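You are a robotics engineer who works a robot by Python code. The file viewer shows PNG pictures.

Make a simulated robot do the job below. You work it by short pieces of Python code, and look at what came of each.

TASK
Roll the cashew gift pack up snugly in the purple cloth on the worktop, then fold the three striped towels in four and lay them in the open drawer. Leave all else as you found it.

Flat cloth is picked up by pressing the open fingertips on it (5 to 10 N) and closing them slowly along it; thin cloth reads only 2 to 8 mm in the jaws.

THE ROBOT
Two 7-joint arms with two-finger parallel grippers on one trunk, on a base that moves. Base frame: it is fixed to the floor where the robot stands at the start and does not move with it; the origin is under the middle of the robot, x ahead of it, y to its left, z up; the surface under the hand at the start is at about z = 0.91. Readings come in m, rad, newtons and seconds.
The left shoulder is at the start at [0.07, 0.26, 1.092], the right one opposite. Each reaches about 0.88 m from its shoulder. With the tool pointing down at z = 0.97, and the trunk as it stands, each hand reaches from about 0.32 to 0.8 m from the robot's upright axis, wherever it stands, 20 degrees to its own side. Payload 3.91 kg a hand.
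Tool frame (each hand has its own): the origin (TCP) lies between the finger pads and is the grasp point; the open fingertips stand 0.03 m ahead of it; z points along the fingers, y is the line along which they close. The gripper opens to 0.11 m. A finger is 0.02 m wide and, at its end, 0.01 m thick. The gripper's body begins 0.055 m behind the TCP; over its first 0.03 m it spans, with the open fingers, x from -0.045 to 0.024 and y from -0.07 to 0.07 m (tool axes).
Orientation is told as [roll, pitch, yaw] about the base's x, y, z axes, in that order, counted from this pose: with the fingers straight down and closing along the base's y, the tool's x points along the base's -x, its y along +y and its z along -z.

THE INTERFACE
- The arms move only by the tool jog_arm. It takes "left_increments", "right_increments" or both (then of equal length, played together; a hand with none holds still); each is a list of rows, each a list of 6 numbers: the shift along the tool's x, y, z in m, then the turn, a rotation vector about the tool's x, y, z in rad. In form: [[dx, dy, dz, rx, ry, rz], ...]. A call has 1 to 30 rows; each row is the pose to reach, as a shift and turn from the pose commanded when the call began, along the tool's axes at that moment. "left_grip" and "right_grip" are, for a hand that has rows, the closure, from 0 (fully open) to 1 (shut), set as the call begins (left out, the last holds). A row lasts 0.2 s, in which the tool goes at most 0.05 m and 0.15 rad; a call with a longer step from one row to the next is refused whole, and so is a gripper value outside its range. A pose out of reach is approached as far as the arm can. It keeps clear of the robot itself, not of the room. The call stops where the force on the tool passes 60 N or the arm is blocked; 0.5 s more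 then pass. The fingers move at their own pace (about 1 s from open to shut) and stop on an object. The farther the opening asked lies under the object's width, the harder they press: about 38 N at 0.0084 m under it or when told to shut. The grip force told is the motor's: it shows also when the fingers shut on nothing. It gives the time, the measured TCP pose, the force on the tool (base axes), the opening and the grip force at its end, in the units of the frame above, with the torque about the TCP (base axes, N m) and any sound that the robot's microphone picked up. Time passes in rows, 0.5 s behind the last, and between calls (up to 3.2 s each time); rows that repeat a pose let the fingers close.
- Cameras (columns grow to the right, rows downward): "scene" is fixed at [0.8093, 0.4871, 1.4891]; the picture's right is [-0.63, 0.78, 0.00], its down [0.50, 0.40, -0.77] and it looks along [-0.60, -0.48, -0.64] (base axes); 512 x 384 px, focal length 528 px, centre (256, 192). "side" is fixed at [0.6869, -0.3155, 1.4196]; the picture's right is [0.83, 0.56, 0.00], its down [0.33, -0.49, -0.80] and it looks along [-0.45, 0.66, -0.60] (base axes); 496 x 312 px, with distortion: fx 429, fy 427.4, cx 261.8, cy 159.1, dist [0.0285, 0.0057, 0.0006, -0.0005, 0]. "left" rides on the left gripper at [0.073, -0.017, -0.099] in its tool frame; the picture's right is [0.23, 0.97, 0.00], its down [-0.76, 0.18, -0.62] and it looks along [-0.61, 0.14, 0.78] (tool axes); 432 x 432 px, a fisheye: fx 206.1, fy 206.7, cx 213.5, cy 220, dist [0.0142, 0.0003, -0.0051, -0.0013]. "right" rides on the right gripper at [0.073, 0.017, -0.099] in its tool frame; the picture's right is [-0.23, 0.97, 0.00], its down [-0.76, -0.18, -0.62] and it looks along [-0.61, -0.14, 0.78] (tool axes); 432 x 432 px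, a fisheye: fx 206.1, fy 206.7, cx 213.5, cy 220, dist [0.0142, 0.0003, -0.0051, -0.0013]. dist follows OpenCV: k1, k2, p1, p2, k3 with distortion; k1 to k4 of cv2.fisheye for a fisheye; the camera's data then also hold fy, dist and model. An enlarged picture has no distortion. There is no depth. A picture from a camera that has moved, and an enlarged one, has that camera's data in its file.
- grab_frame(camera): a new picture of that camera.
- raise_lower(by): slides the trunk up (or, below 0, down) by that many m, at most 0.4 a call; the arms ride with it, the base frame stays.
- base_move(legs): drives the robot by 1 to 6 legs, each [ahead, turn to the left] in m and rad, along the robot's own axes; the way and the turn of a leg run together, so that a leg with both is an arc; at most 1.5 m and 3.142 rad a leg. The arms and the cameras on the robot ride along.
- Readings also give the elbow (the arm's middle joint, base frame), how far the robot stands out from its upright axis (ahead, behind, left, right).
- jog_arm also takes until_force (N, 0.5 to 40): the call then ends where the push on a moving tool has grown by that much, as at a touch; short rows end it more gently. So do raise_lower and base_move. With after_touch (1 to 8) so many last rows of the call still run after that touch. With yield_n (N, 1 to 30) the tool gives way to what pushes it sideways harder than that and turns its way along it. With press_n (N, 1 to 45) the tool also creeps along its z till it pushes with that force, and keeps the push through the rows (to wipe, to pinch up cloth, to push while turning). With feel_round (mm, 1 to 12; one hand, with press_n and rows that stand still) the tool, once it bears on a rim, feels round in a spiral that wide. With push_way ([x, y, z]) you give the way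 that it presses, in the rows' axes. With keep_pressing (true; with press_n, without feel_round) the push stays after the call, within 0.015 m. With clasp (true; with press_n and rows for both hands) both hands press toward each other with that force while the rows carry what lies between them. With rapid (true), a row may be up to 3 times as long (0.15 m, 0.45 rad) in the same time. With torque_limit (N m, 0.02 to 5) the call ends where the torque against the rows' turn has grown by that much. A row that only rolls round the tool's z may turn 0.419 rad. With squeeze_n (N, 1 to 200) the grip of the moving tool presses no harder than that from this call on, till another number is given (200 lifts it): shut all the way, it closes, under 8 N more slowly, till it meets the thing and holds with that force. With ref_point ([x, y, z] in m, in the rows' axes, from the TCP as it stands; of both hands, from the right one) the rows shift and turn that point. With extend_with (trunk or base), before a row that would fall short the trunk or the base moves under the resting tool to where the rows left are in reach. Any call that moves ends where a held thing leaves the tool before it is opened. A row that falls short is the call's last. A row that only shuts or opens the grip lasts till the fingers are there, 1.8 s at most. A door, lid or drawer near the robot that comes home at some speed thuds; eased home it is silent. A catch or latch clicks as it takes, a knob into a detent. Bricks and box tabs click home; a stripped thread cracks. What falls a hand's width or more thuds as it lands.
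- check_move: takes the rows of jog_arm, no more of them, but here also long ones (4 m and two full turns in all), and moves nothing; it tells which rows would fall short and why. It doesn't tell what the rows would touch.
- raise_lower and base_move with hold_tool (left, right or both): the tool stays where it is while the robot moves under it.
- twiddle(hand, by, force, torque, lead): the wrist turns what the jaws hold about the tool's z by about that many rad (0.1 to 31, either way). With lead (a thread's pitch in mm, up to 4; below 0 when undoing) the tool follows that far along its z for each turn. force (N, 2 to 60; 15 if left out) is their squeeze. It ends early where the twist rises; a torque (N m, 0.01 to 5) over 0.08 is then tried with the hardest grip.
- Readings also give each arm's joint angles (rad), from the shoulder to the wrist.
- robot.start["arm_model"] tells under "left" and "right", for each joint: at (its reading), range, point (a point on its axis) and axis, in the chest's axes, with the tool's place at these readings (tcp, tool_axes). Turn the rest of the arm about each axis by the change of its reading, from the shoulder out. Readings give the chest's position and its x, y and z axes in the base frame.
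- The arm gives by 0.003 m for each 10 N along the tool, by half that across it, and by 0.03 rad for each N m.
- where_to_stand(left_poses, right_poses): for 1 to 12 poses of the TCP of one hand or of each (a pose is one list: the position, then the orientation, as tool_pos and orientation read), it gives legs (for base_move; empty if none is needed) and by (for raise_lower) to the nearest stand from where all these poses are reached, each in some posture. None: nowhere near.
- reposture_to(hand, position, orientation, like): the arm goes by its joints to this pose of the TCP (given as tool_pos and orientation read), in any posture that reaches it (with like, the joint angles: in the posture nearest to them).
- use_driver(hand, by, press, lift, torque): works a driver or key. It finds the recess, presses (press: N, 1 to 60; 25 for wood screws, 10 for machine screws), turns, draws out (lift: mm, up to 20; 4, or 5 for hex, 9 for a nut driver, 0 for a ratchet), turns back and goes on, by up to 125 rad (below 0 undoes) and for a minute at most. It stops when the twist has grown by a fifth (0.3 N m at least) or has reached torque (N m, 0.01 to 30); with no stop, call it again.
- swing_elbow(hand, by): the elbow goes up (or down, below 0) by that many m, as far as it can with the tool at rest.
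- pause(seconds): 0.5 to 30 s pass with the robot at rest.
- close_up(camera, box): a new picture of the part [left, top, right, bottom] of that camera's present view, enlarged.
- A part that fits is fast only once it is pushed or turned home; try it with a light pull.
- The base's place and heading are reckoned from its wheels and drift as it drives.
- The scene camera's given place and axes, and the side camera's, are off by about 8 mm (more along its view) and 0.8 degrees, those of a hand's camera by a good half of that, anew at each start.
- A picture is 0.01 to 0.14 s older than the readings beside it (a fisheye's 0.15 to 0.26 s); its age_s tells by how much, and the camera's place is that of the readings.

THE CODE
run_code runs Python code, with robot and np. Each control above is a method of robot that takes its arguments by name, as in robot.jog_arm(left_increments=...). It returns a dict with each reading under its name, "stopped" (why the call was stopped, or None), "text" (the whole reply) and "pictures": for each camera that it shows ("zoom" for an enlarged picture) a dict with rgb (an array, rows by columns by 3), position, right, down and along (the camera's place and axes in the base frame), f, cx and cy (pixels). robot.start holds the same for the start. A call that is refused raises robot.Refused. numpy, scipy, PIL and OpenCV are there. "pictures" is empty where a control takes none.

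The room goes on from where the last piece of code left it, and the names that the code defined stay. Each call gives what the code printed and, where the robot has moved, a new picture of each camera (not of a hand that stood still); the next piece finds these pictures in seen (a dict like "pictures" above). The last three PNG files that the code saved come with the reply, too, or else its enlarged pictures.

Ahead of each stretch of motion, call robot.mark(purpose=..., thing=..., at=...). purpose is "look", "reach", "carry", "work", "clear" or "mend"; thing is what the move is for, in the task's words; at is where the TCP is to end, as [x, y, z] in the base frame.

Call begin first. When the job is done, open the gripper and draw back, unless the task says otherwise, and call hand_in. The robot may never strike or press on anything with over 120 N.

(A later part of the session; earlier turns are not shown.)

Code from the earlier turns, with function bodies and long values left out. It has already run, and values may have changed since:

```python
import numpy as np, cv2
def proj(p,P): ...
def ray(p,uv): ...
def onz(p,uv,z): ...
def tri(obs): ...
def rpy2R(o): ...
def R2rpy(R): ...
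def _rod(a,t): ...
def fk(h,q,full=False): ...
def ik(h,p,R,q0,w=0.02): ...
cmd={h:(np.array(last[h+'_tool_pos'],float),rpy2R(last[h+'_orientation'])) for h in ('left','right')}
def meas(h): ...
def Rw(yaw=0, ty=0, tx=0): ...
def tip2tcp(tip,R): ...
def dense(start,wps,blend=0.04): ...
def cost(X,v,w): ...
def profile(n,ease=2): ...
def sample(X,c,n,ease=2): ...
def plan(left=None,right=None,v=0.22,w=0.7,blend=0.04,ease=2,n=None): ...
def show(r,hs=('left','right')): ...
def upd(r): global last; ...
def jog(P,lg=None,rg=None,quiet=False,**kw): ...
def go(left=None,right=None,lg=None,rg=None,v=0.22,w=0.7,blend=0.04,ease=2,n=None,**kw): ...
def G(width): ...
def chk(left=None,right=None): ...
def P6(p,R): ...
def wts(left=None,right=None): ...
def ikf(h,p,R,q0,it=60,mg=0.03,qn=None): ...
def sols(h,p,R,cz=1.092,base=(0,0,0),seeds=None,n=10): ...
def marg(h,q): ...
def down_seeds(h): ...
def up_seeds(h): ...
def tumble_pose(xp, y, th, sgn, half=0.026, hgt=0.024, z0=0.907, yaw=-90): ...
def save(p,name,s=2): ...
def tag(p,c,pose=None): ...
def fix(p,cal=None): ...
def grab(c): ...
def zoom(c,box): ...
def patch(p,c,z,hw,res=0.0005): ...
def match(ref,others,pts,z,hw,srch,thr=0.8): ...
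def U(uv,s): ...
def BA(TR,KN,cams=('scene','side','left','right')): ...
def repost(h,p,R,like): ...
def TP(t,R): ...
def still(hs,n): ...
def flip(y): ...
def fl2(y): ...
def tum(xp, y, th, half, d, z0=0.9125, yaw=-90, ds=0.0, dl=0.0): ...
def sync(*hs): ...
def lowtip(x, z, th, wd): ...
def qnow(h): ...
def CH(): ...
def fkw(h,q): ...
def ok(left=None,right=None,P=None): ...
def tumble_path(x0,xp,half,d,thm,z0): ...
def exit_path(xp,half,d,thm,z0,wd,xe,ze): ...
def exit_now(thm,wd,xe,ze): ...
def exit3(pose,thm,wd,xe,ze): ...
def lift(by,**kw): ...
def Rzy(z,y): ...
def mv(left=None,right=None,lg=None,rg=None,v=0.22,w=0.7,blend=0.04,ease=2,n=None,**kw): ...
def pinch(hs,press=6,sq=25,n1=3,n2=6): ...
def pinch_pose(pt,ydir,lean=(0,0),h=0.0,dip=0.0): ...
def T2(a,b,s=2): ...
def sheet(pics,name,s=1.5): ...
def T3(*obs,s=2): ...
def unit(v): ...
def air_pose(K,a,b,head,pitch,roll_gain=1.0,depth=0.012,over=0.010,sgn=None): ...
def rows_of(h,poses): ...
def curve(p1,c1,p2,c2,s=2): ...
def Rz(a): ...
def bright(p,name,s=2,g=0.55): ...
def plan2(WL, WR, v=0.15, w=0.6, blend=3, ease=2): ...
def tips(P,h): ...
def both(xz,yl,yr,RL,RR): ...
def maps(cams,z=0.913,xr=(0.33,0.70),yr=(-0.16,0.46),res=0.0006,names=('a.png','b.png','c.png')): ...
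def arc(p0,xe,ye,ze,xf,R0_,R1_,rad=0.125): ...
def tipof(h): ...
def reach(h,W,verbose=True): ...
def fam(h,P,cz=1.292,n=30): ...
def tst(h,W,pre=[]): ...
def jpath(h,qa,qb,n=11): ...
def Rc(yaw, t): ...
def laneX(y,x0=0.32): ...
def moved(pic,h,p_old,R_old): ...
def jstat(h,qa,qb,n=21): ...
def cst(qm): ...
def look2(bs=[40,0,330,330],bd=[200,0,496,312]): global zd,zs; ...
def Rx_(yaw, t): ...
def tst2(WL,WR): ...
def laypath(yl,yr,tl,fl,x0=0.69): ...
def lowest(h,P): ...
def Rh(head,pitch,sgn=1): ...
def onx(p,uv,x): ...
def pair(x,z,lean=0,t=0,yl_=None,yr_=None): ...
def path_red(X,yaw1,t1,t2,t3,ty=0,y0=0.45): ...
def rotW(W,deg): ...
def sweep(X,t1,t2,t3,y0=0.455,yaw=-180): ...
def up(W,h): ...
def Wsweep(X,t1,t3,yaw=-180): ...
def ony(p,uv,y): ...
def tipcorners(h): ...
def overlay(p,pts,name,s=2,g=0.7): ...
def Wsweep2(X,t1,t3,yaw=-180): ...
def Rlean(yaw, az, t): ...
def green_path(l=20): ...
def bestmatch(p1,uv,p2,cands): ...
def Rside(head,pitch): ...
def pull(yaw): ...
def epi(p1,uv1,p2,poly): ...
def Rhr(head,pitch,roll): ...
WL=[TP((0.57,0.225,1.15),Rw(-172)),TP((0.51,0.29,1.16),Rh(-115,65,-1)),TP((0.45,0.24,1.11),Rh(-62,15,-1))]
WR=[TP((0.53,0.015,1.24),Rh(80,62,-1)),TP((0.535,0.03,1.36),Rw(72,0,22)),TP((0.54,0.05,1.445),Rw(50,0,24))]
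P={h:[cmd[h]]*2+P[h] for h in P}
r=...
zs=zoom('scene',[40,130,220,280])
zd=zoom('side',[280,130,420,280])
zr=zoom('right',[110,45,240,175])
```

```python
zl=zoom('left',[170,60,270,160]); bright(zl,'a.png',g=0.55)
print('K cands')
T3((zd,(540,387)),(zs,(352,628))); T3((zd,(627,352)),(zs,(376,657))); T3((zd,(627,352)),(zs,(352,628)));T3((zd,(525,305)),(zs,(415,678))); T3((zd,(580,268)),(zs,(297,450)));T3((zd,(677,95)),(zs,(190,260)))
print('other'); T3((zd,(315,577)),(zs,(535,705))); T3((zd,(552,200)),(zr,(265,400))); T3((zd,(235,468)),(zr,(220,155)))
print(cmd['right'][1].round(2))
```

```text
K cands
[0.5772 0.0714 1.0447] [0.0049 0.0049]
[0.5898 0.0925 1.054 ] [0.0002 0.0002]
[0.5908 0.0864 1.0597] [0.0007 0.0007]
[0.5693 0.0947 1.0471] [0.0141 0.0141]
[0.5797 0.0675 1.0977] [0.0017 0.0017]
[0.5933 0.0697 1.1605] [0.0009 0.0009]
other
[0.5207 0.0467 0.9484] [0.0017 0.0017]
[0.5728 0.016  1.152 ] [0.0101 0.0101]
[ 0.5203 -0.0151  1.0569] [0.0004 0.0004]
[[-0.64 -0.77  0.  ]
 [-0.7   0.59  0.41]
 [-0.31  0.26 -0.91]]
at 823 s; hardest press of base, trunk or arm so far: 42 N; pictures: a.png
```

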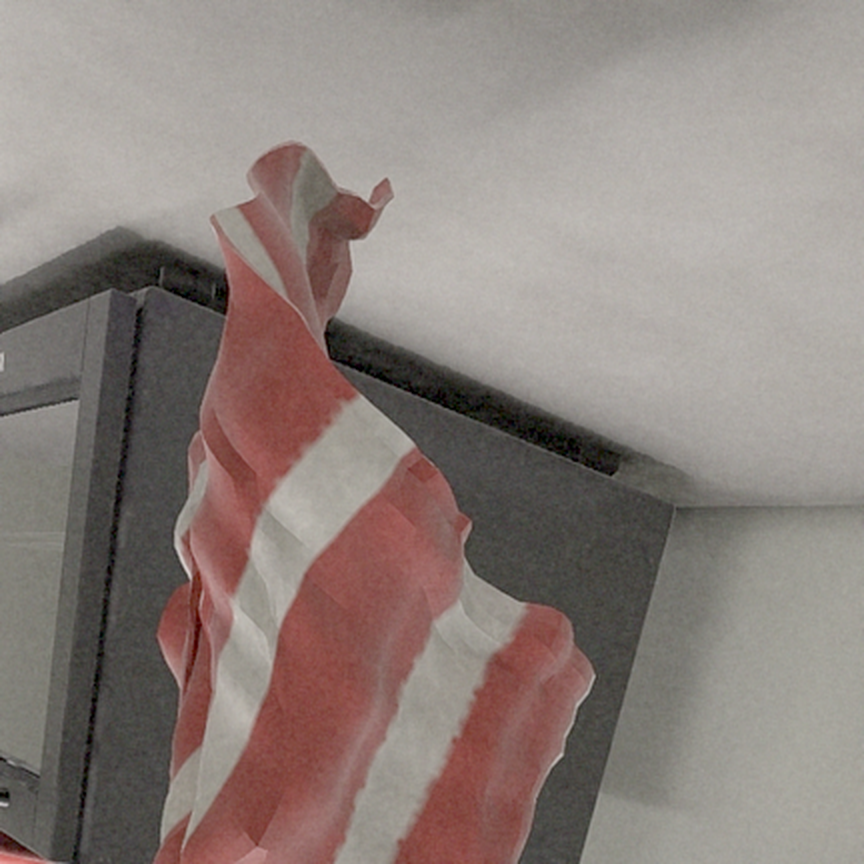

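```python
W=[TP((0.54,0.05,1.445),Rw(y_,0,24)) for y_ in (100,150,195,240)]
P=plan(right=W,v=0.1,w=0.65,blend=0.02)
if ok(P=P):
    robot.mark(purpose='work',thing='red striped towel (turn its second corner to the left hand)',at=list(map(float,W[-1][0])))
    r=jog(P); print('lean' in r['text'])
    zl=zoom('left',[120,40,310,230]); bright(zl,'c.png',g=0.6); look2([0,40,340,330],[230,60,450,312])
```

```text
right [0.5395 0.0393 1.4727] [ -12.5   20.8 -122.1] F [0.1, -0.1, -0.4] w 0.0019 g 37.7 q [2.571, -0.061, -2.506, 1.016, 0.386, 1.377, -0.113]
t 828.9 stopped None
False
at 830 s; hardest press of base, trunk or arm so far: 42 N; pictures: scene, right, side, c.png, a.png, b.png
```

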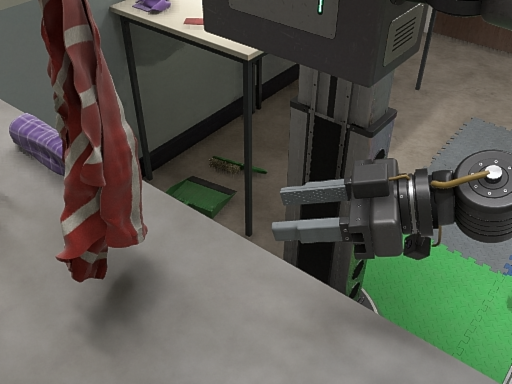

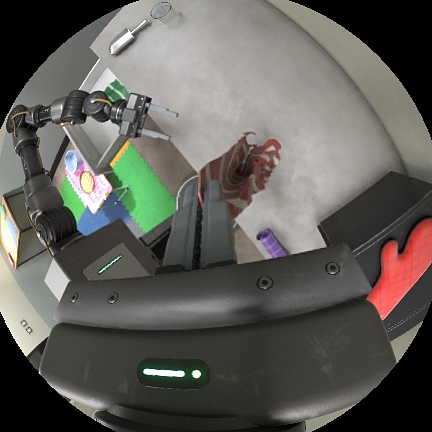

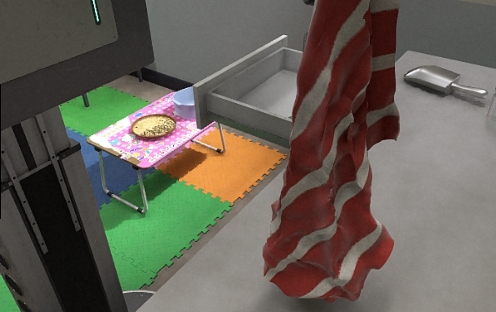

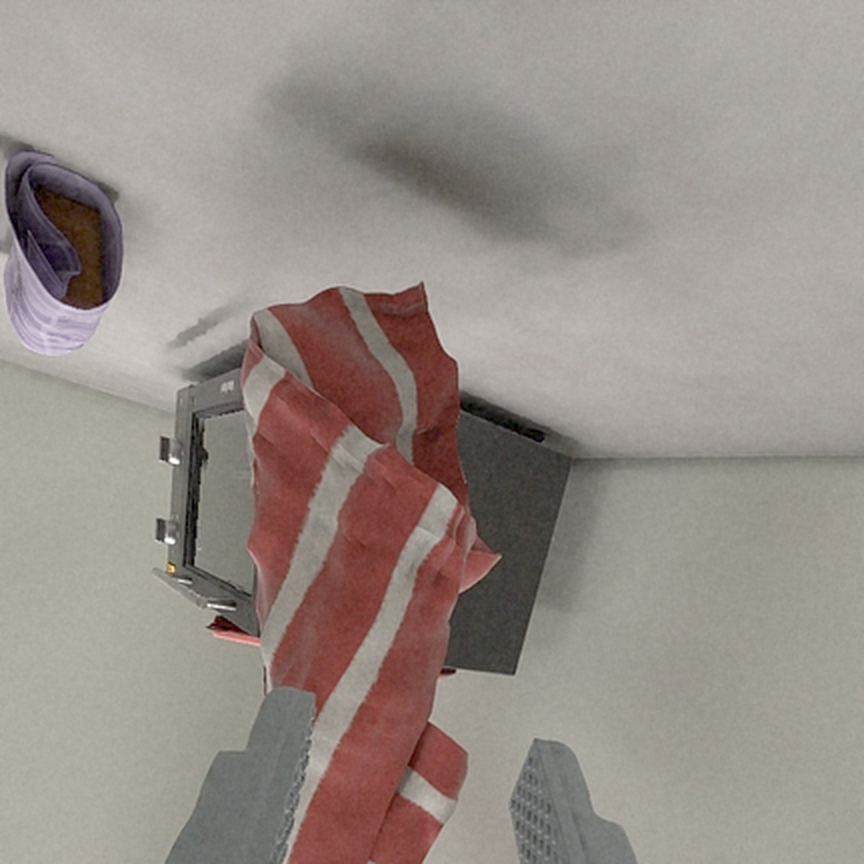

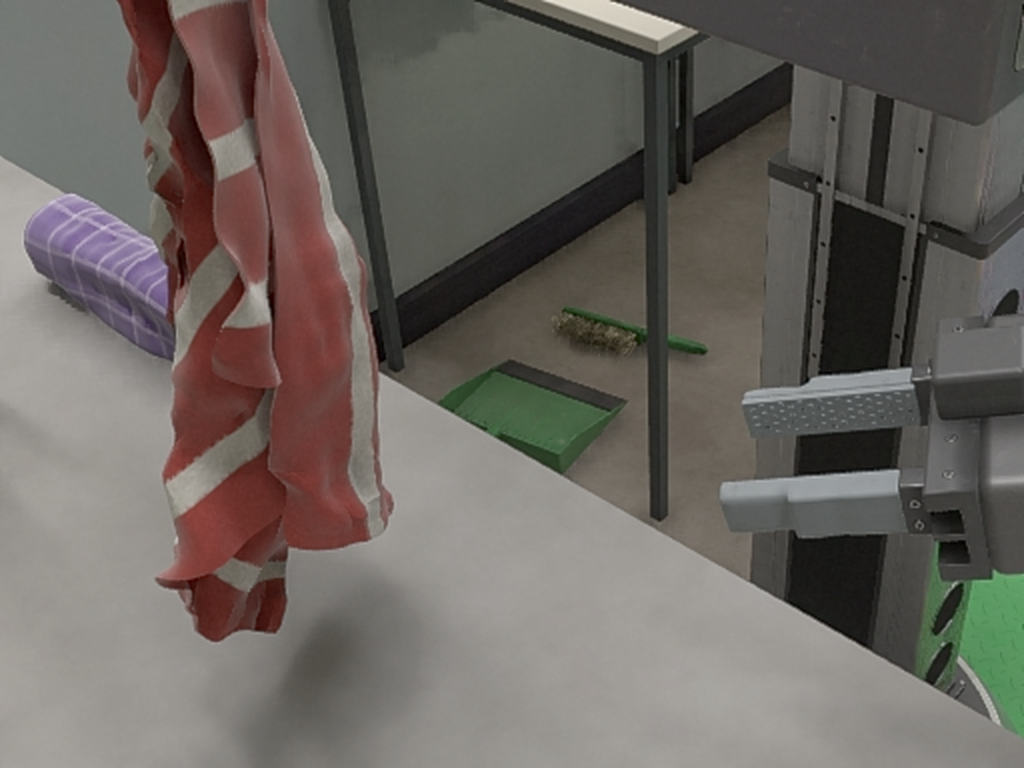

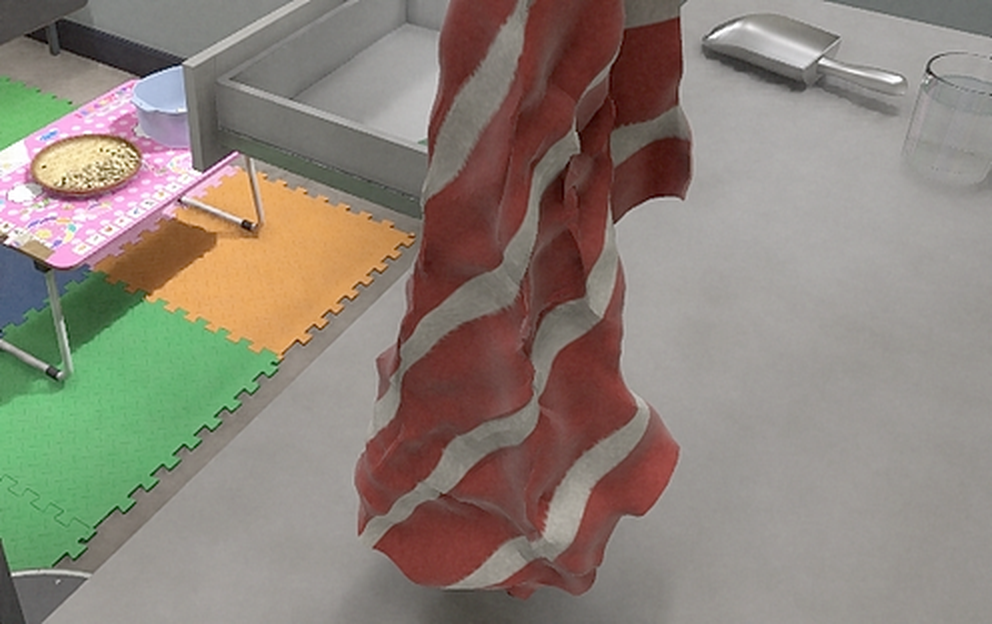

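```python
zs=zoom('scene',[50,170,190,290]); zl=zoom('left',[180,95,270,185]); zr=zoom('right',[195,120,295,220])
bright(zs,'a.png',g=0.55); bright(zl,'b.png',g=0.55); bright(zr,'c.png',g=0.55)
```

```text
at 831 s; hardest press of base, trunk or arm so far: 42 N; pictures: a.png, b.png, c.png
```

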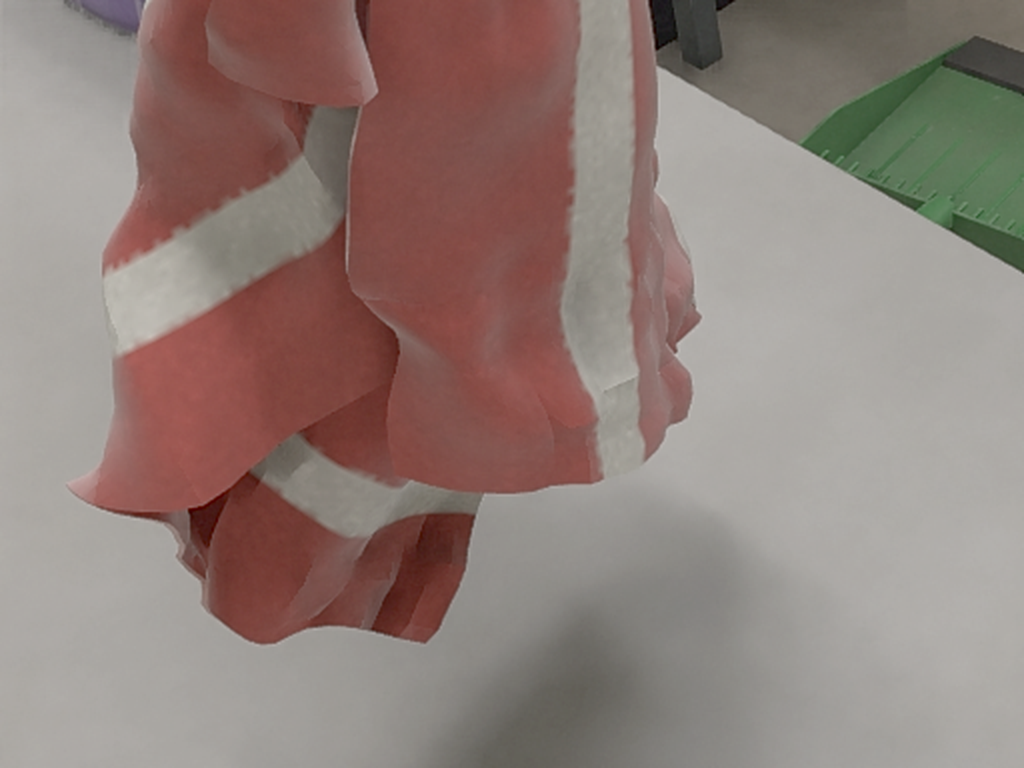

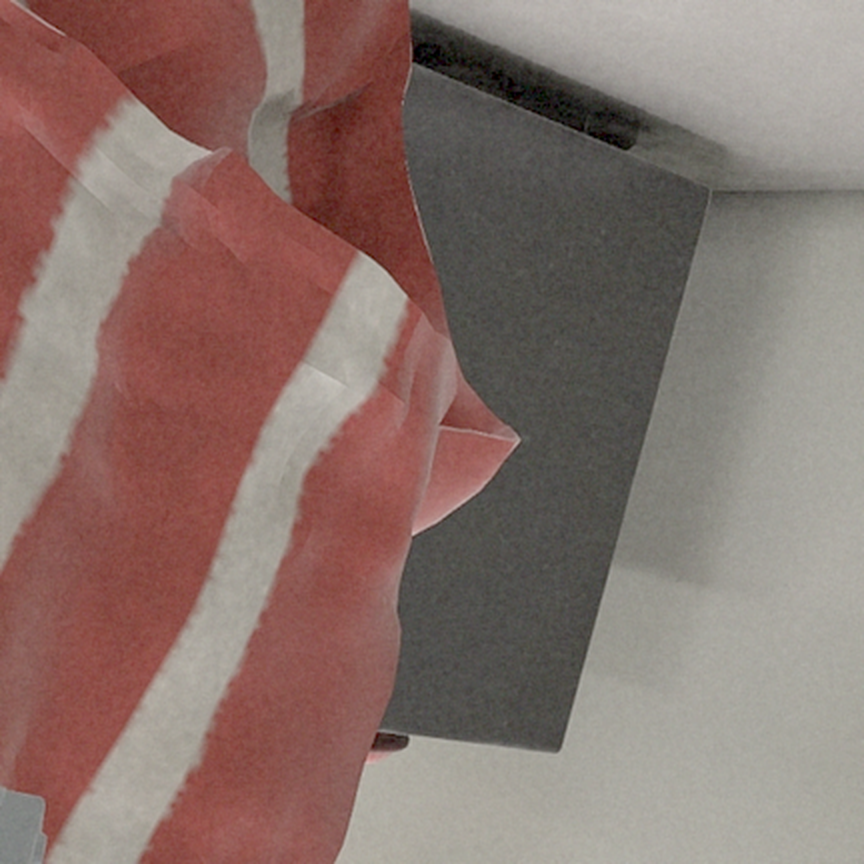

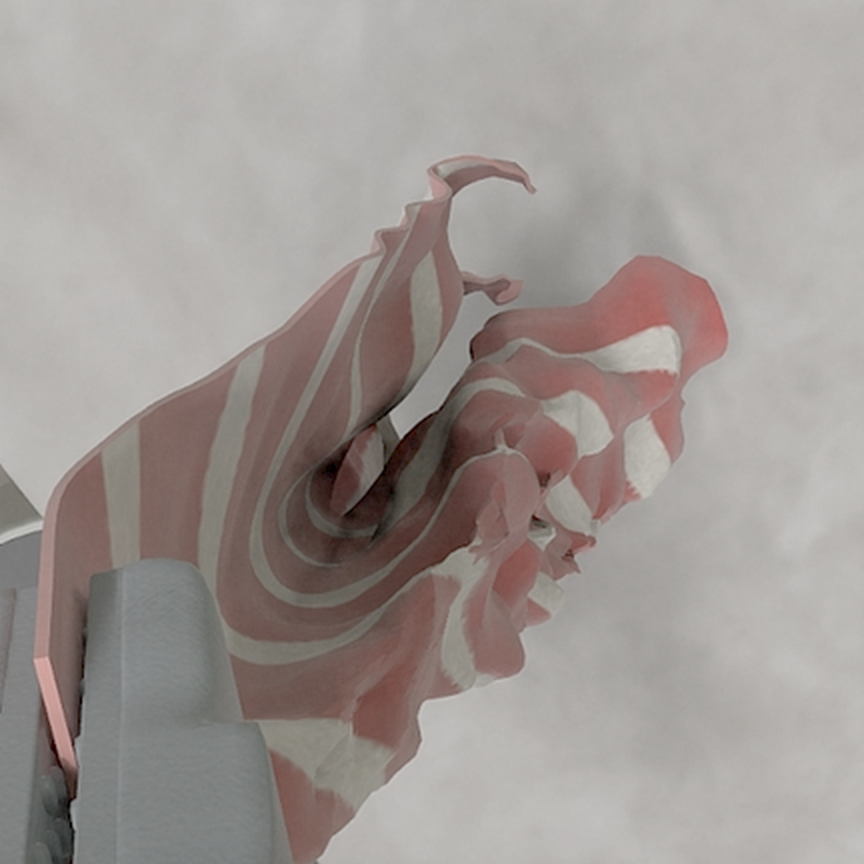

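```python
T3((zs,(600,482)),(zl,(408,295))); T3((zs,(645,462)),(zl,(360,252))); T3((zs,(686,415)),(zl,(228,150))); T3((zs,(552,487)),(zl,(447,335)))
poly=np.array([(408,295),(447,335),(458,375),(440,425),(412,535),(398,620),(380,735),(340,860)],float)
for uv in [(393,472),(470,490),(552,487),(398,345),(350,285)]: print(uv,epi(zs,uv,zl,poly))
for z in (1.03,1.04,1.05,1.06): q=onz(zs,U((393,472),2),z); print(q,proj(zr,q)*2,proj(zl,q)*2)
T3((zs,(378,95)),(zr,(535,190))); T3((zs,(208,60)),(zr,(535,190)));T3((zs,(68,486)),(zl,(520,438)))
```

```text
[0.5452 0.0916 1.0412] [0.0013 0.0013]
[0.5341 0.0911 1.0372] [0.0011 0.0011]
[0.5134 0.0782 1.0268] [0.0016 0.0016]
[0.5552 0.0905 1.046 ] [0.0005 0.0005]
(393, 472) [(np.float64(0.0), array([422., 309.]), array([0.5691, 0.0596, 1.0407])), (np.float64(0.0), array([458., 374.]), array([0.5742, 0.0689, 1.0507])), (np.float64(0.0), array([458., 375.]), array([0.5743, 0.069 , 1.0509])), (np.float64(0.0038), array([440., 425.]), array([0.5743, 0.0714, 1.0578]))]
(470, 490) [(np.float64(0.0008), array([447., 335.]), array([0.5644, 0.0776, 1.0448])), (np.float64(0.0016), array([458., 375.]), array([0.5666, 0.0818, 1.0505]))]
(552, 487) [(np.float64(0.0005), array([447., 335.]), array([0.5552, 0.0905, 1.046 ])), (np.float64(0.0013), array([458., 375.]), array([0.5574, 0.0944, 1.0515]))]
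(398, 345) [(np.float64(0.0001), array([412., 537.]), array([0.569 , 0.0728, 1.0818]))]
(350, 285) [(np.float64(0.0), array([399., 613.]), array([0.573 , 0.0687, 1.097 ])), (np.float64(0.0004), array([398., 620.]), array([0.5731, 0.0693, 1.0979]))]
[0.5636 0.0496 1.03  ] [537.5426 356.7941] [383.9308 239.538 ]
[0.5687 0.0589 1.04  ] [531.8176 323.6879] [419.408  304.1606]
[0.5739 0.0682 1.05  ] [525.8088 288.9401] [454.9206 368.8477]
[0.579  0.0775 1.06  ] [519.4944 252.4256] [490.4685 433.5992]
[0.5831 0.0873 1.1524] [0.0117 0.0117]
[0.5935 0.0804 1.1669] [0. 0.]
[0.6188 0.0343 1.0588] [0.0012 0.0012]
at 831 s; hardest press of base, trunk or arm so far: 42 N; pictures: none, as the robot has not moved
```

```python
W=[TP((0.54,0.05,1.445),Rw(y_,0,24)) for y_ in (280,315)]
P=plan(right=W,v=0.1,w=0.6,blend=0.02)
if ok(P=P):
    robot.mark(purpose='work',thing='red striped towel (turn its second corner to the left hand)',at=list(map(float,W[-1][0])))
    r=jog(P); print('lean' in r['text'])
```

```text
right [0.5404 0.0395 1.4726] [ 17.2  16.6 -42.7] F [-0.1, -0.1, -0.1] w 0.0019 g 38.2 q [2.543, -0.079, -2.562, 0.955, 0.628, 1.396, -1.215]
t 833.7 stopped None
False
at 834 s; hardest press of base, trunk or arm so far: 42 N; pictures: scene, right, side
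```

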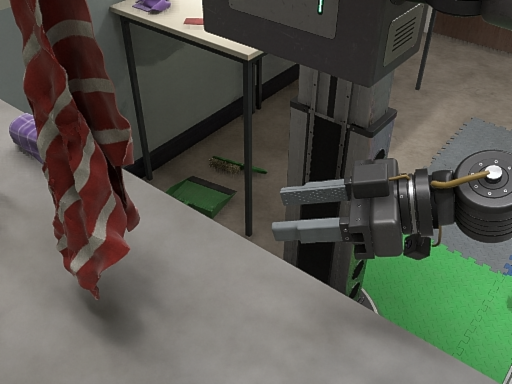

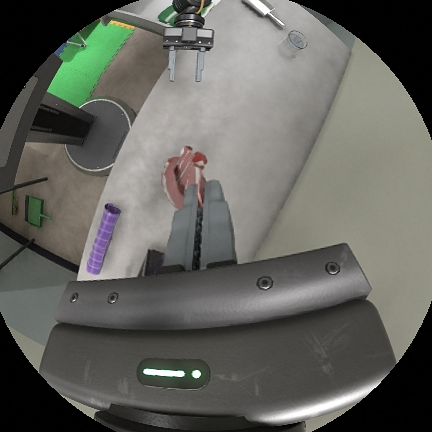

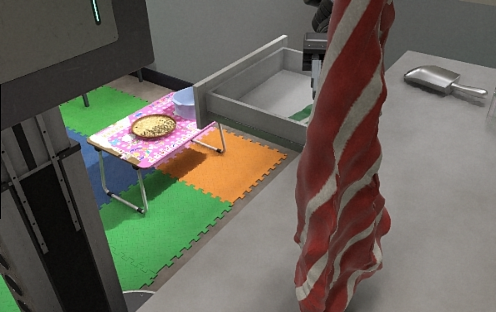

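```python
zl=zoom('left',[140,50,290,200]); bright(zl,'c.png',g=0.6); look2([30,130,250,320],[250,110,430,312])
```

```text
at 836 s; hardest press of base, trunk or arm so far: 42 N; pictures: c.png, a.png, b.png
```

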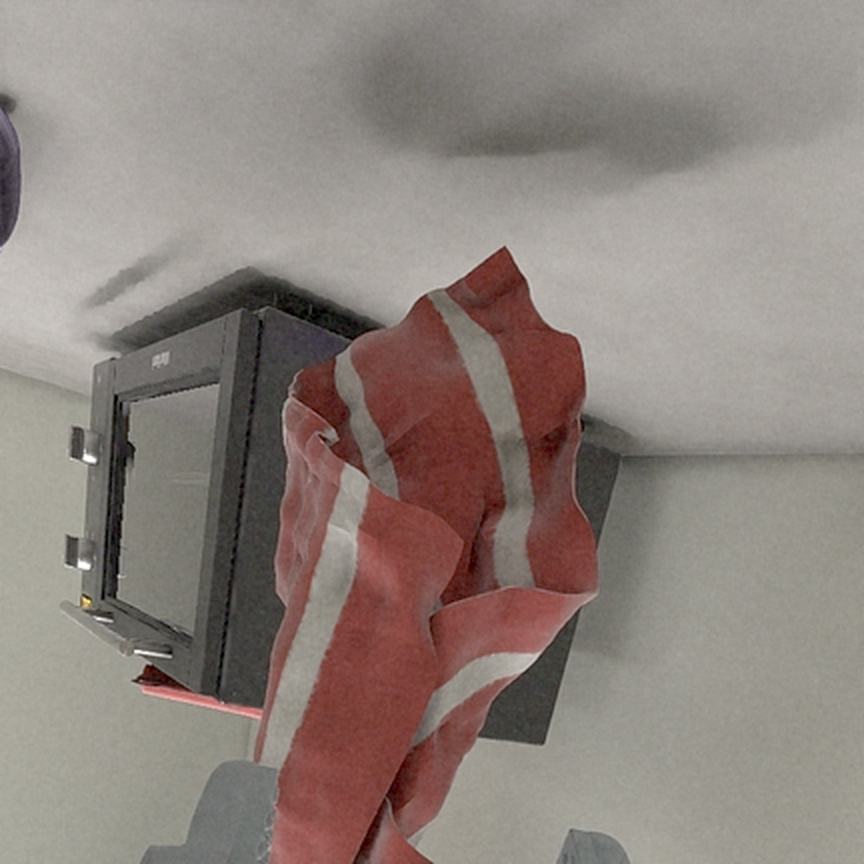

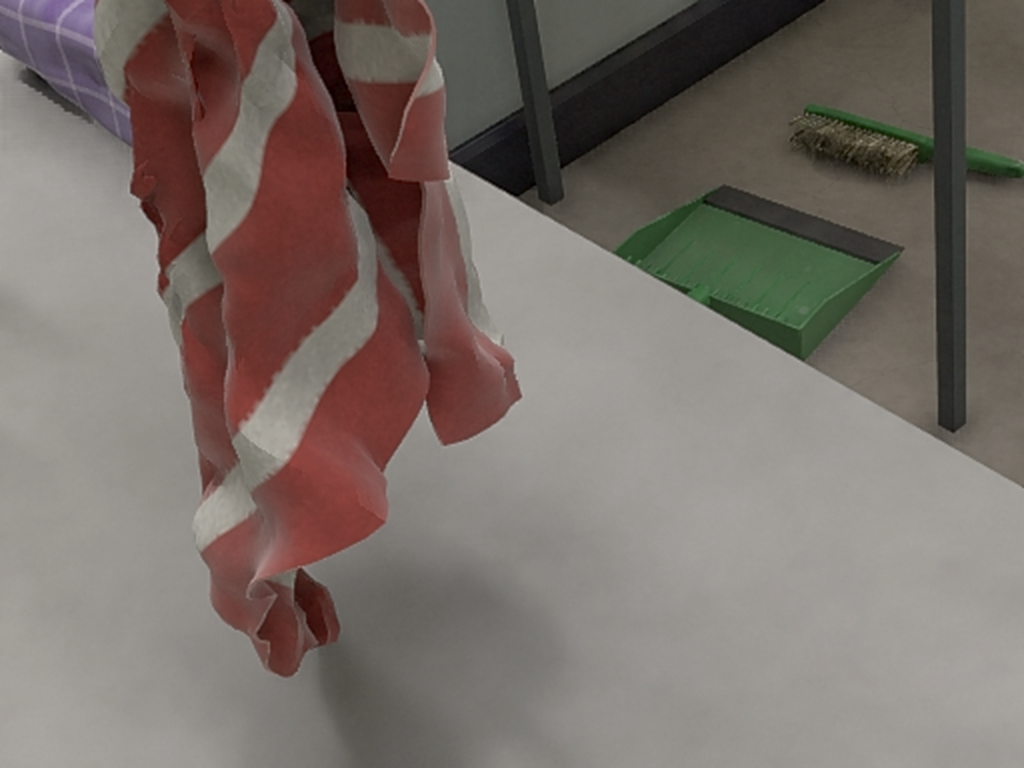

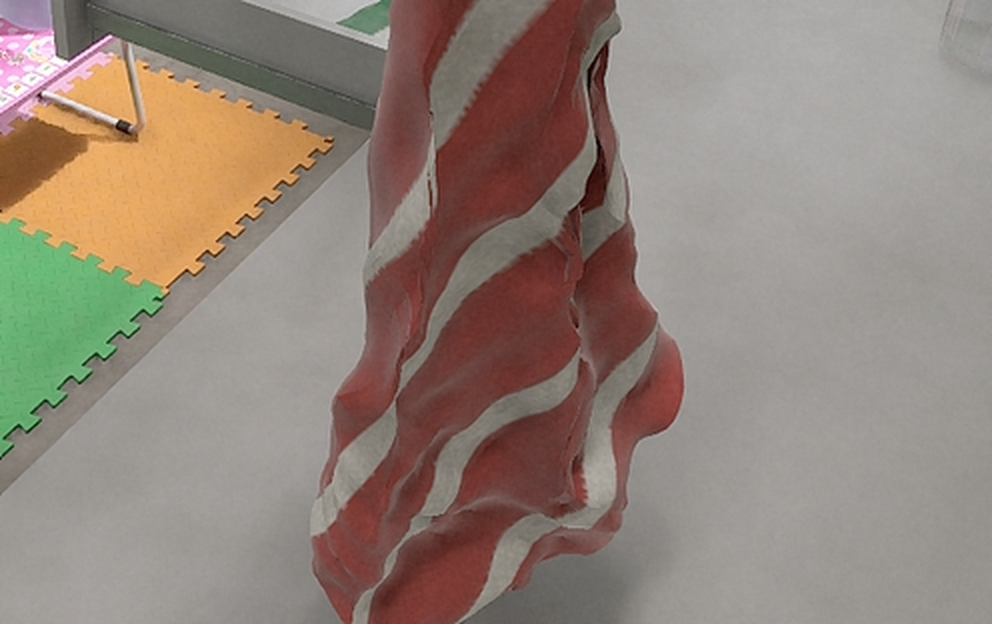

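```python
K=T3((zs,(442,444)),(zl,(462,541))); H1=T3((zs,(521,396)),(zl,(395,500))); H2=T3((zs,(500,335)),(zl,(360,475))); E=T3((zs,(427,400)),(zl,(437,598)))
print('other edge bulge'); T3((zs,(386,520)),(zl,(597,595))); T3((zs,(390,178)),(zl,(385,800)))
poly=np.array([(462,541),(440,595),(430,620),(437,680),(415,745),(385,800),(355,860)],float)
for uv in [(427,400),(424,345),(422,260),(421,200)]: print(uv,epi(zs,uv,zl,poly))
poly=np.array([(597,595),(540,590),(500,588),(440,605)],float)
for uv in [(386,475),(428,380),(424,345)]: print(uv,epi(zs,uv,zl,poly))
```

```text
[0.5526 0.082  1.0503] [0.0012 0.0012]
[0.5219 0.0817 1.0449] [0.0004 0.0004]
[0.5132 0.061  1.0437] [0.0069 0.0069]
[0.5512 0.0786 1.0688] [0.0036 0.0036]
other edge bulge
[0.5929 0.1083 1.061 ] [0.004 0.004]
[0.546  0.0771 1.1467] [0.0027 0.0027]
(427, 400) [(np.float64(0.0001), array([447., 577.]), array([0.5517, 0.0773, 1.0635])), (np.float64(0.0029), array([440., 595.]), array([0.5515, 0.0787, 1.0681]))]
(424, 345) [(np.float64(0.0), array([432., 637.]), array([0.5494, 0.0786, 1.0847])), (np.float64(0.0034), array([437., 680.]), array([0.5531, 0.0867, 1.0965]))]
(422, 260) [(np.float64(0.0001), array([419., 733.]), array([0.5481, 0.085 , 1.1194])), (np.float64(0.0018), array([415., 745.]), array([0.5481, 0.0863, 1.1224]))]
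(421, 200) [(np.float64(0.0), array([397., 777.]), array([0.5435, 0.0835, 1.1373]))]
(386, 475) [(np.float64(0.0), array([527., 589.]), array([0.5783, 0.0905, 1.0615]))]
(428, 380) [(np.float64(0.0), array([445., 604.]), array([0.5513, 0.0795, 1.0726]))]
(424, 345) [('far', np.float64(0.0042), array([440., 605.]), array([0.5488, 0.0751, 1.0765]))]
at 836 s; hardest press of base, trunk or arm so far: 42 N; pictures: none, as the robot has not moved
```

```python
W=[TP((0.54,0.05,1.445),Rw(y_,0,24)) for y_ in (350,380)]
P=plan(right=W,v=0.1,w=0.6,blend=0.02)
if ok(P=P):
    robot.mark(purpose='work',thing='red striped towel (turn its second corner to the left hand)',at=list(map(float,W[-1][0])))
    r=jog(P); print('lean' in r['text'])
```

```text
right [0.5406 0.0396 1.4722] [22.9 -7.8 18.3] F [-0.2, -0.1, -0.3] w 0.0019 g 37.9 q [2.541, -0.075, -2.559, 0.958, 0.623, 1.391, -2.354]
t 839.6 stopped None
False
at 840 s; hardest press of base, trunk or arm so far: 42 N; pictures: scene, right, side
```

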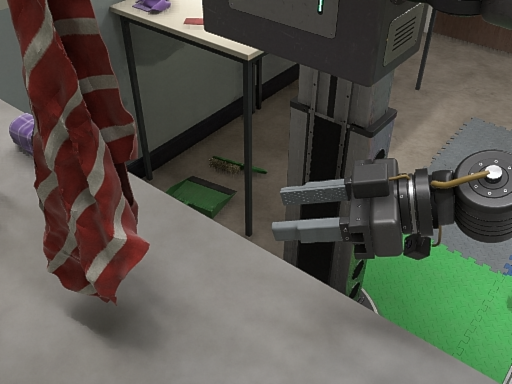

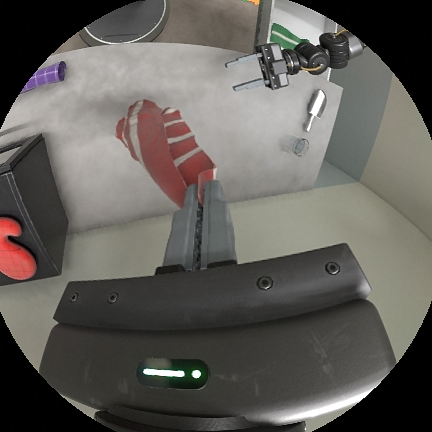

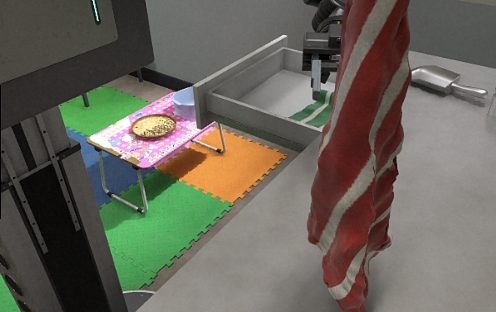

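```python
zl=zoom('left',[140,50,290,200]); bright(zl,'c.png',g=0.6); look2([30,130,250,320],[250,110,430,312])
```

```text
at 841 s; hardest press of base, trunk or arm so far: 42 N; pictures: c.png, a.png, b.png
```

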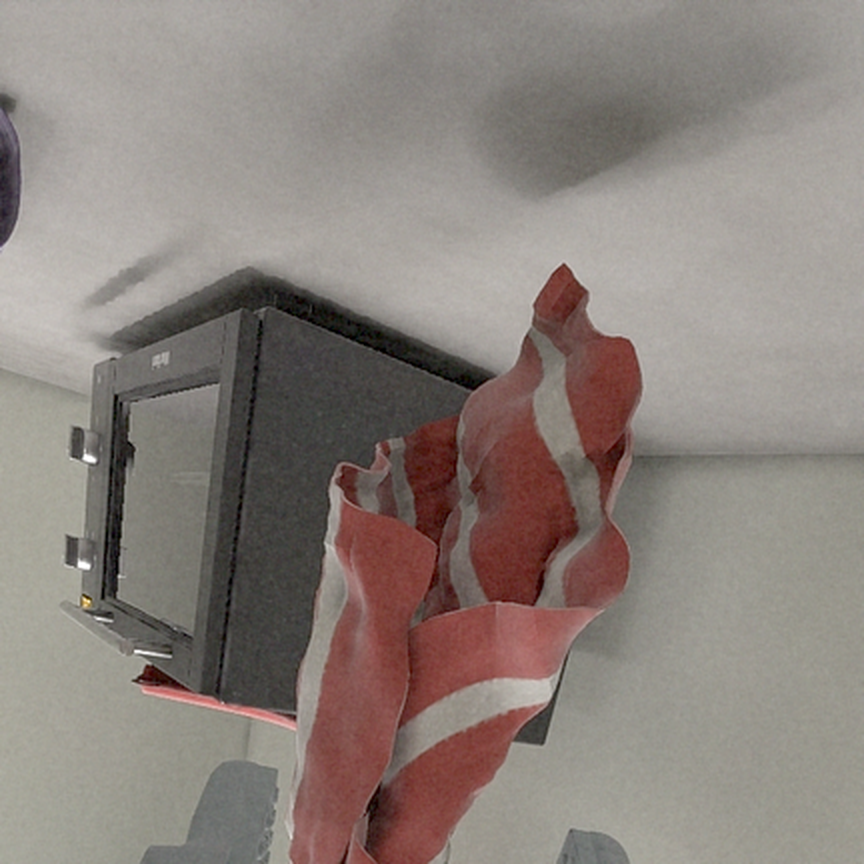

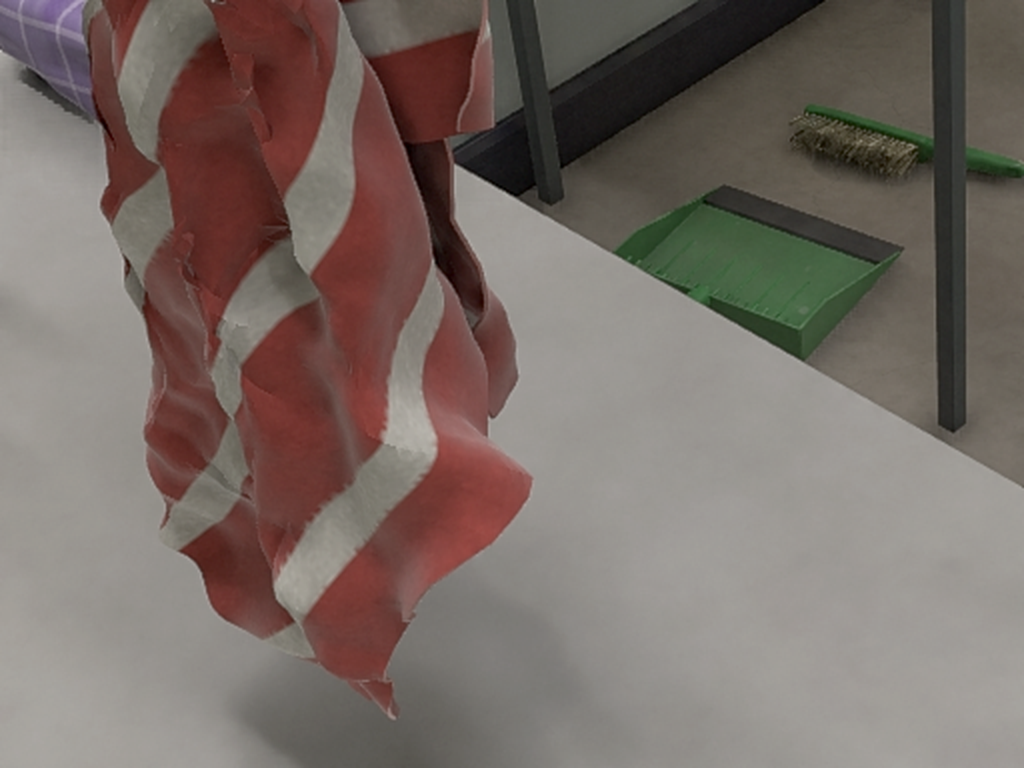

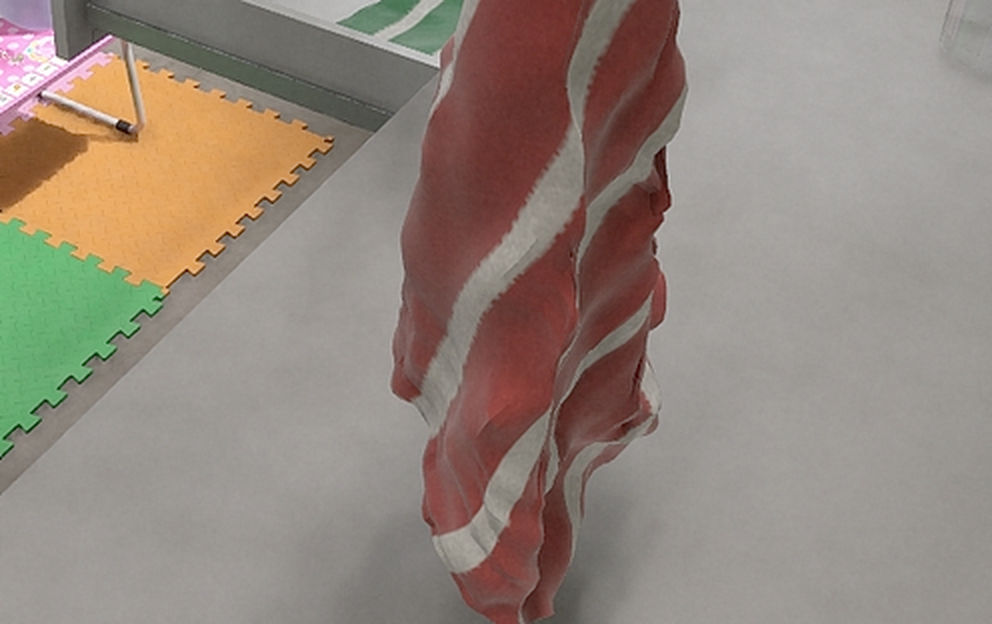

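```python
K=T3((zs,(494,417)),(zl,(437,546)))
poly=np.array([(437,546),(420,532),(395,517),(360,508),(343,497),(335,480),(343,463)],float)
for uv in [(508,398),(518,375),(517,350)]: print('hem',uv,epi(zs,uv,zl,poly))
polys=np.array([(494,417),(489,390),(485,345),(475,330),(486,290),(470,250),(452,215),(455,165)],float)
for uv in [(428,585),(410,630),(408,680),(385,765)]: print('edge',uv,epi(zl,uv,zs,polys))
print('side'); T3((zd,(393,390)),(zl,(343,497)));T3((zd,(415,402)),(zl,(343,465))); T3((zd,(435,437)),(zl,(380,470)))
print('bulge');T3((zs,(531,478)),(zl,(498,603))); T3((zs,(531,478)),(zl,(600,610)))
print(cmd['right'][1].round(2))
```

```text
[0.5378 0.0894 1.0545] [0.0009 0.0009]
hem (508, 398) [(np.float64(0.0), array([411., 527.]), array([0.5285, 0.0845, 1.0512])), (np.float64(0.0015), array([395., 517.]), array([0.5253, 0.0804, 1.0484]))]
hem (518, 375) [(np.float64(0.0), array([377., 512.]), array([0.5186, 0.0775, 1.0494])), (np.float64(0.002), array([360., 508.]), array([0.5154, 0.074 , 1.0478])), (np.float64(0.0005), array([343., 463.]), array([0.5098, 0.0652, 1.0365]))]
hem (517, 350) [(np.float64(0.0005), array([343., 497.]), array([0.5101, 0.0671, 1.0473])), (np.float64(0.0008), array([335., 480.]), array([0.5076, 0.0634, 1.043 ]))]
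edge (428, 585) [(np.float64(0.0), array([488., 380.]), array([0.5371, 0.0886, 1.0677]))]
edge (410, 630) [(np.float64(0.0), array([477., 332.]), array([0.5354, 0.0852, 1.0835])), (np.float64(0.0003), array([475., 330.]), array([0.5355, 0.0846, 1.0837]))]
edge (408, 680) [(np.float64(0.0), array([484., 298.]), array([0.5349, 0.0913, 1.0998])), (np.float64(0.0012), array([486., 290.]), array([0.534 , 0.0911, 1.1006]))]
edge (385, 765) [(np.float64(0.0), array([453., 203.]), array([0.5353, 0.0861, 1.1323]))]
side
[0.5306 0.0192 1.0435] [0.0027 0.0027]
[0.5317 0.0251 1.0332] [0.0027 0.0027]
[0.5482 0.0175 1.0302] [0.0003 0.0003]
bulge
[0.5494 0.1208 1.0645] [0.0055 0.0055]
[0.5646 0.1385 1.069 ] [0.0078 0.0078]
[[-0.94 -0.34 -0.  ]
 [-0.31  0.86  0.41]
 [-0.14  0.38 -0.91]]
at 841 s; hardest press of base, trunk or arm so far: 42 N; pictures: none, as the robot has not moved
```

```python
Rg=Rh(-88,5,-1); tipg=np.array([0.522,0.066,1.057])
W=[TP(tipg-0.12*Rg[:,2]+[-0.005,0,0.005],Rh(-84,7,-1)),TP(tipg-0.065*Rg[:,2],Rg)]
print(tst('left',W+[TP(tipg,Rg)]))
robot.mark(purpose='reach',thing='red striped towel (second corner)',at=list(map(float,TP(tipg,Rg)[0])))
r=mv(left=W,lg=G(0.042),v=0.10,w=0.5,blend=0.02); print('lean' in r['text'])
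zl=zoom('left',[140,90,290,240]); bright(zl,'c.png',g=0.55); zs=zoom('scene',[70,160,230,290]); bright(zs,'a.png',g=0.6)
```

```text
OK
left [0.5189 0.1606 1.0646] [ -0.5 -85.2 -87.4] F [1.9, -0.4, 3.2] w 0.0417 g 0.1 q [1.311, 0.918, -1.874, 1.723, 0.166, 0.71, 1.189]
t 844.6 stopped None
False
at 845 s; hardest press of base, trunk or arm so far: 42 N; pictures: scene, left, side, c.png, a.png
```

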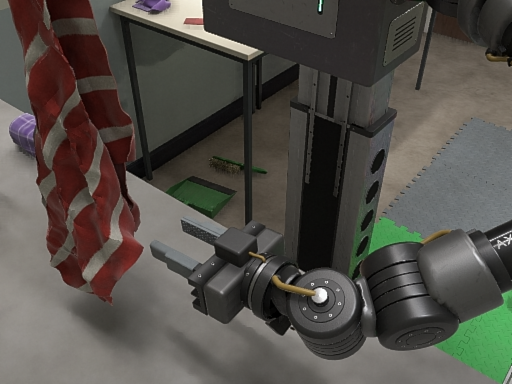

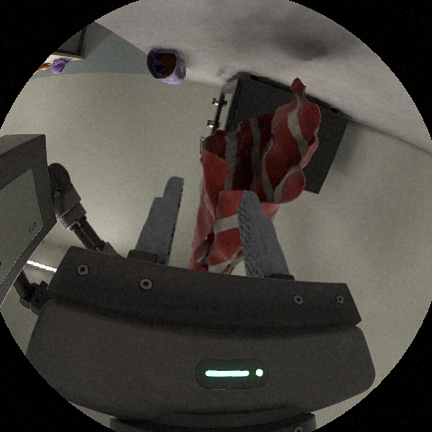

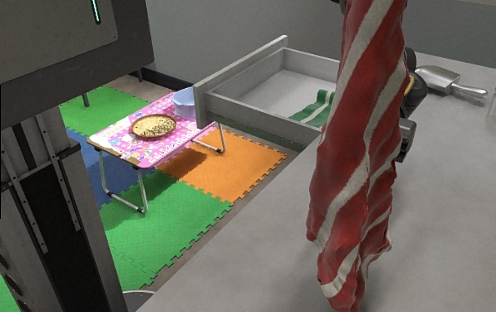

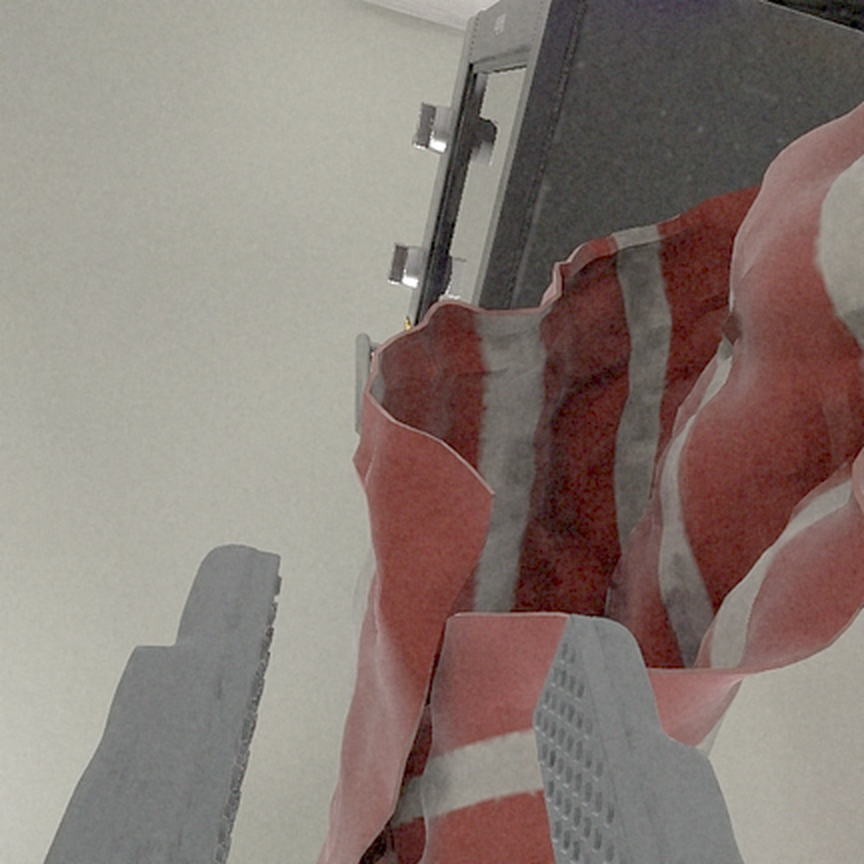

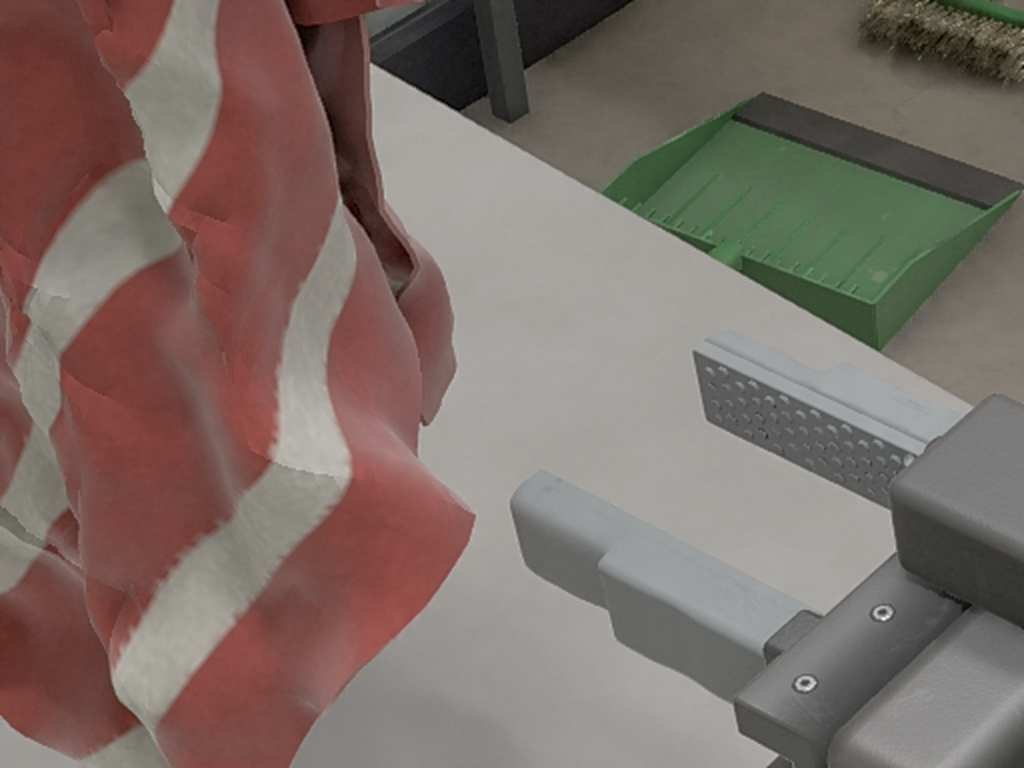

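```python
K=T3((zs,(424,424)),(zl,(493,494)))
polys=np.array([(424,424),(443,398),(456,372),(455,320),(445,280)],float)
for uv in [(445,440),(395,422),(368,395)]: print('hem',uv,epi(zl,uv,zs,polys))
polyo=np.array([(474,516),(418,457),(421,380),(410,330),(397,300),(370,250),(340,200)],float)
for uv in [(450,615),(500,615),(565,615),(650,668),(740,675),(810,655)]: print('other',uv,epi(zl,uv,zs,polyo))
p,R=meas('left'); print(p+0.03*R[:,2]+0.021*R[:,1],p+0.03*R[:,2]-0.021*R[:,1])
```

```text
[0.5355 0.0861 1.0525] [0.0007 0.0007]
hem (445, 440) [(np.float64(0.0), array([443., 397.]), array([0.5251, 0.0786, 1.0471])), (np.float64(0.0029), array([456., 372.]), array([0.5227, 0.0778, 1.0489]))]
hem (395, 422) [(np.float64(0.0001), array([456., 360.]), array([0.5159, 0.0723, 1.0475])), (np.float64(0.0034), array([455., 320.]), array([0.5135, 0.067 , 1.0507]))]
hem (368, 395) [(np.float64(0.0), array([455., 341.]), array([0.5105, 0.0657, 1.0453])), (np.float64(0.0018), array([455., 320.]), array([0.5091, 0.0628, 1.047 ]))]
other (450, 615) [(np.float64(0.0), array([402., 312.]), array([0.5336, 0.0826, 1.0799])), (np.float64(0.0006), array([397., 300.]), array([0.5335, 0.0806, 1.0811])), (np.float64(0.003), array([370., 250.]), array([0.5333, 0.0713, 1.0868]))]
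other (500, 615) [(np.float64(0.0), array([421., 382.]), array([0.5406, 0.0946, 1.0724])), (np.float64(0.0002), array([421., 380.]), array([0.5405, 0.0944, 1.0726])), (np.float64(0.0037), array([410., 330.]), array([0.5392, 0.0877, 1.0776]))]
other (565, 615) [(np.float64(0.0001), array([418., 447.]), array([0.5499, 0.103 , 1.0664]))]
other (650, 668) [(np.float64(0.0023), array([474., 516.]), array([0.5571, 0.1252, 1.064 ]))]
other (740, 675) [('far', np.float64(0.0087), array([474., 516.]), array([0.5642, 0.1294, 1.0638]))]
other (810, 655) [('far', np.float64(0.0139), array([474., 516.]), array([0.5679, 0.131 , 1.0604]))]
[0.541  0.1315 1.0621] [0.499  0.13   1.0621]
at 845 s; hardest press of base, trunk or arm so far: 42 N; pictures: none, as the robot has not moved
```

```python
Rg=Rh(-90,3,-1); tipg=np.array([0.5205,0.064,1.0555])
W=[TP(tipg-0.05*Rg[:,2]+[0,0,-0.001],Rg),TP(tipg,Rg)]
robot.mark(purpose='reach',thing='red striped towel (second corner)',at=list(map(float,W[-1][0])))
r=mv(left=W,v=0.06,w=0.5,blend=0.01); print('lean' in r['text'])
zl=zoom('left',[150,130,290,270]); bright(zl,'c.png',g=0.5); zs=zoom('scene',[70,160,230,290]); bright(zs,'a.png',g=0.6)
```

```text
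left [0.5211 0.0941 1.0567] [  1.2 -87.2 -91.3] F [2.1, -0.7, 2.9] w 0.0417 g 0.0 q [1.271, 0.77, -1.859, 1.689, 0.202, 0.642, 1.192]
t 846.9 stopped None
False
at 847 s; hardest press of base, trunk or arm so far: 42 N; pictures: scene, left, side, c.png, a.png
```

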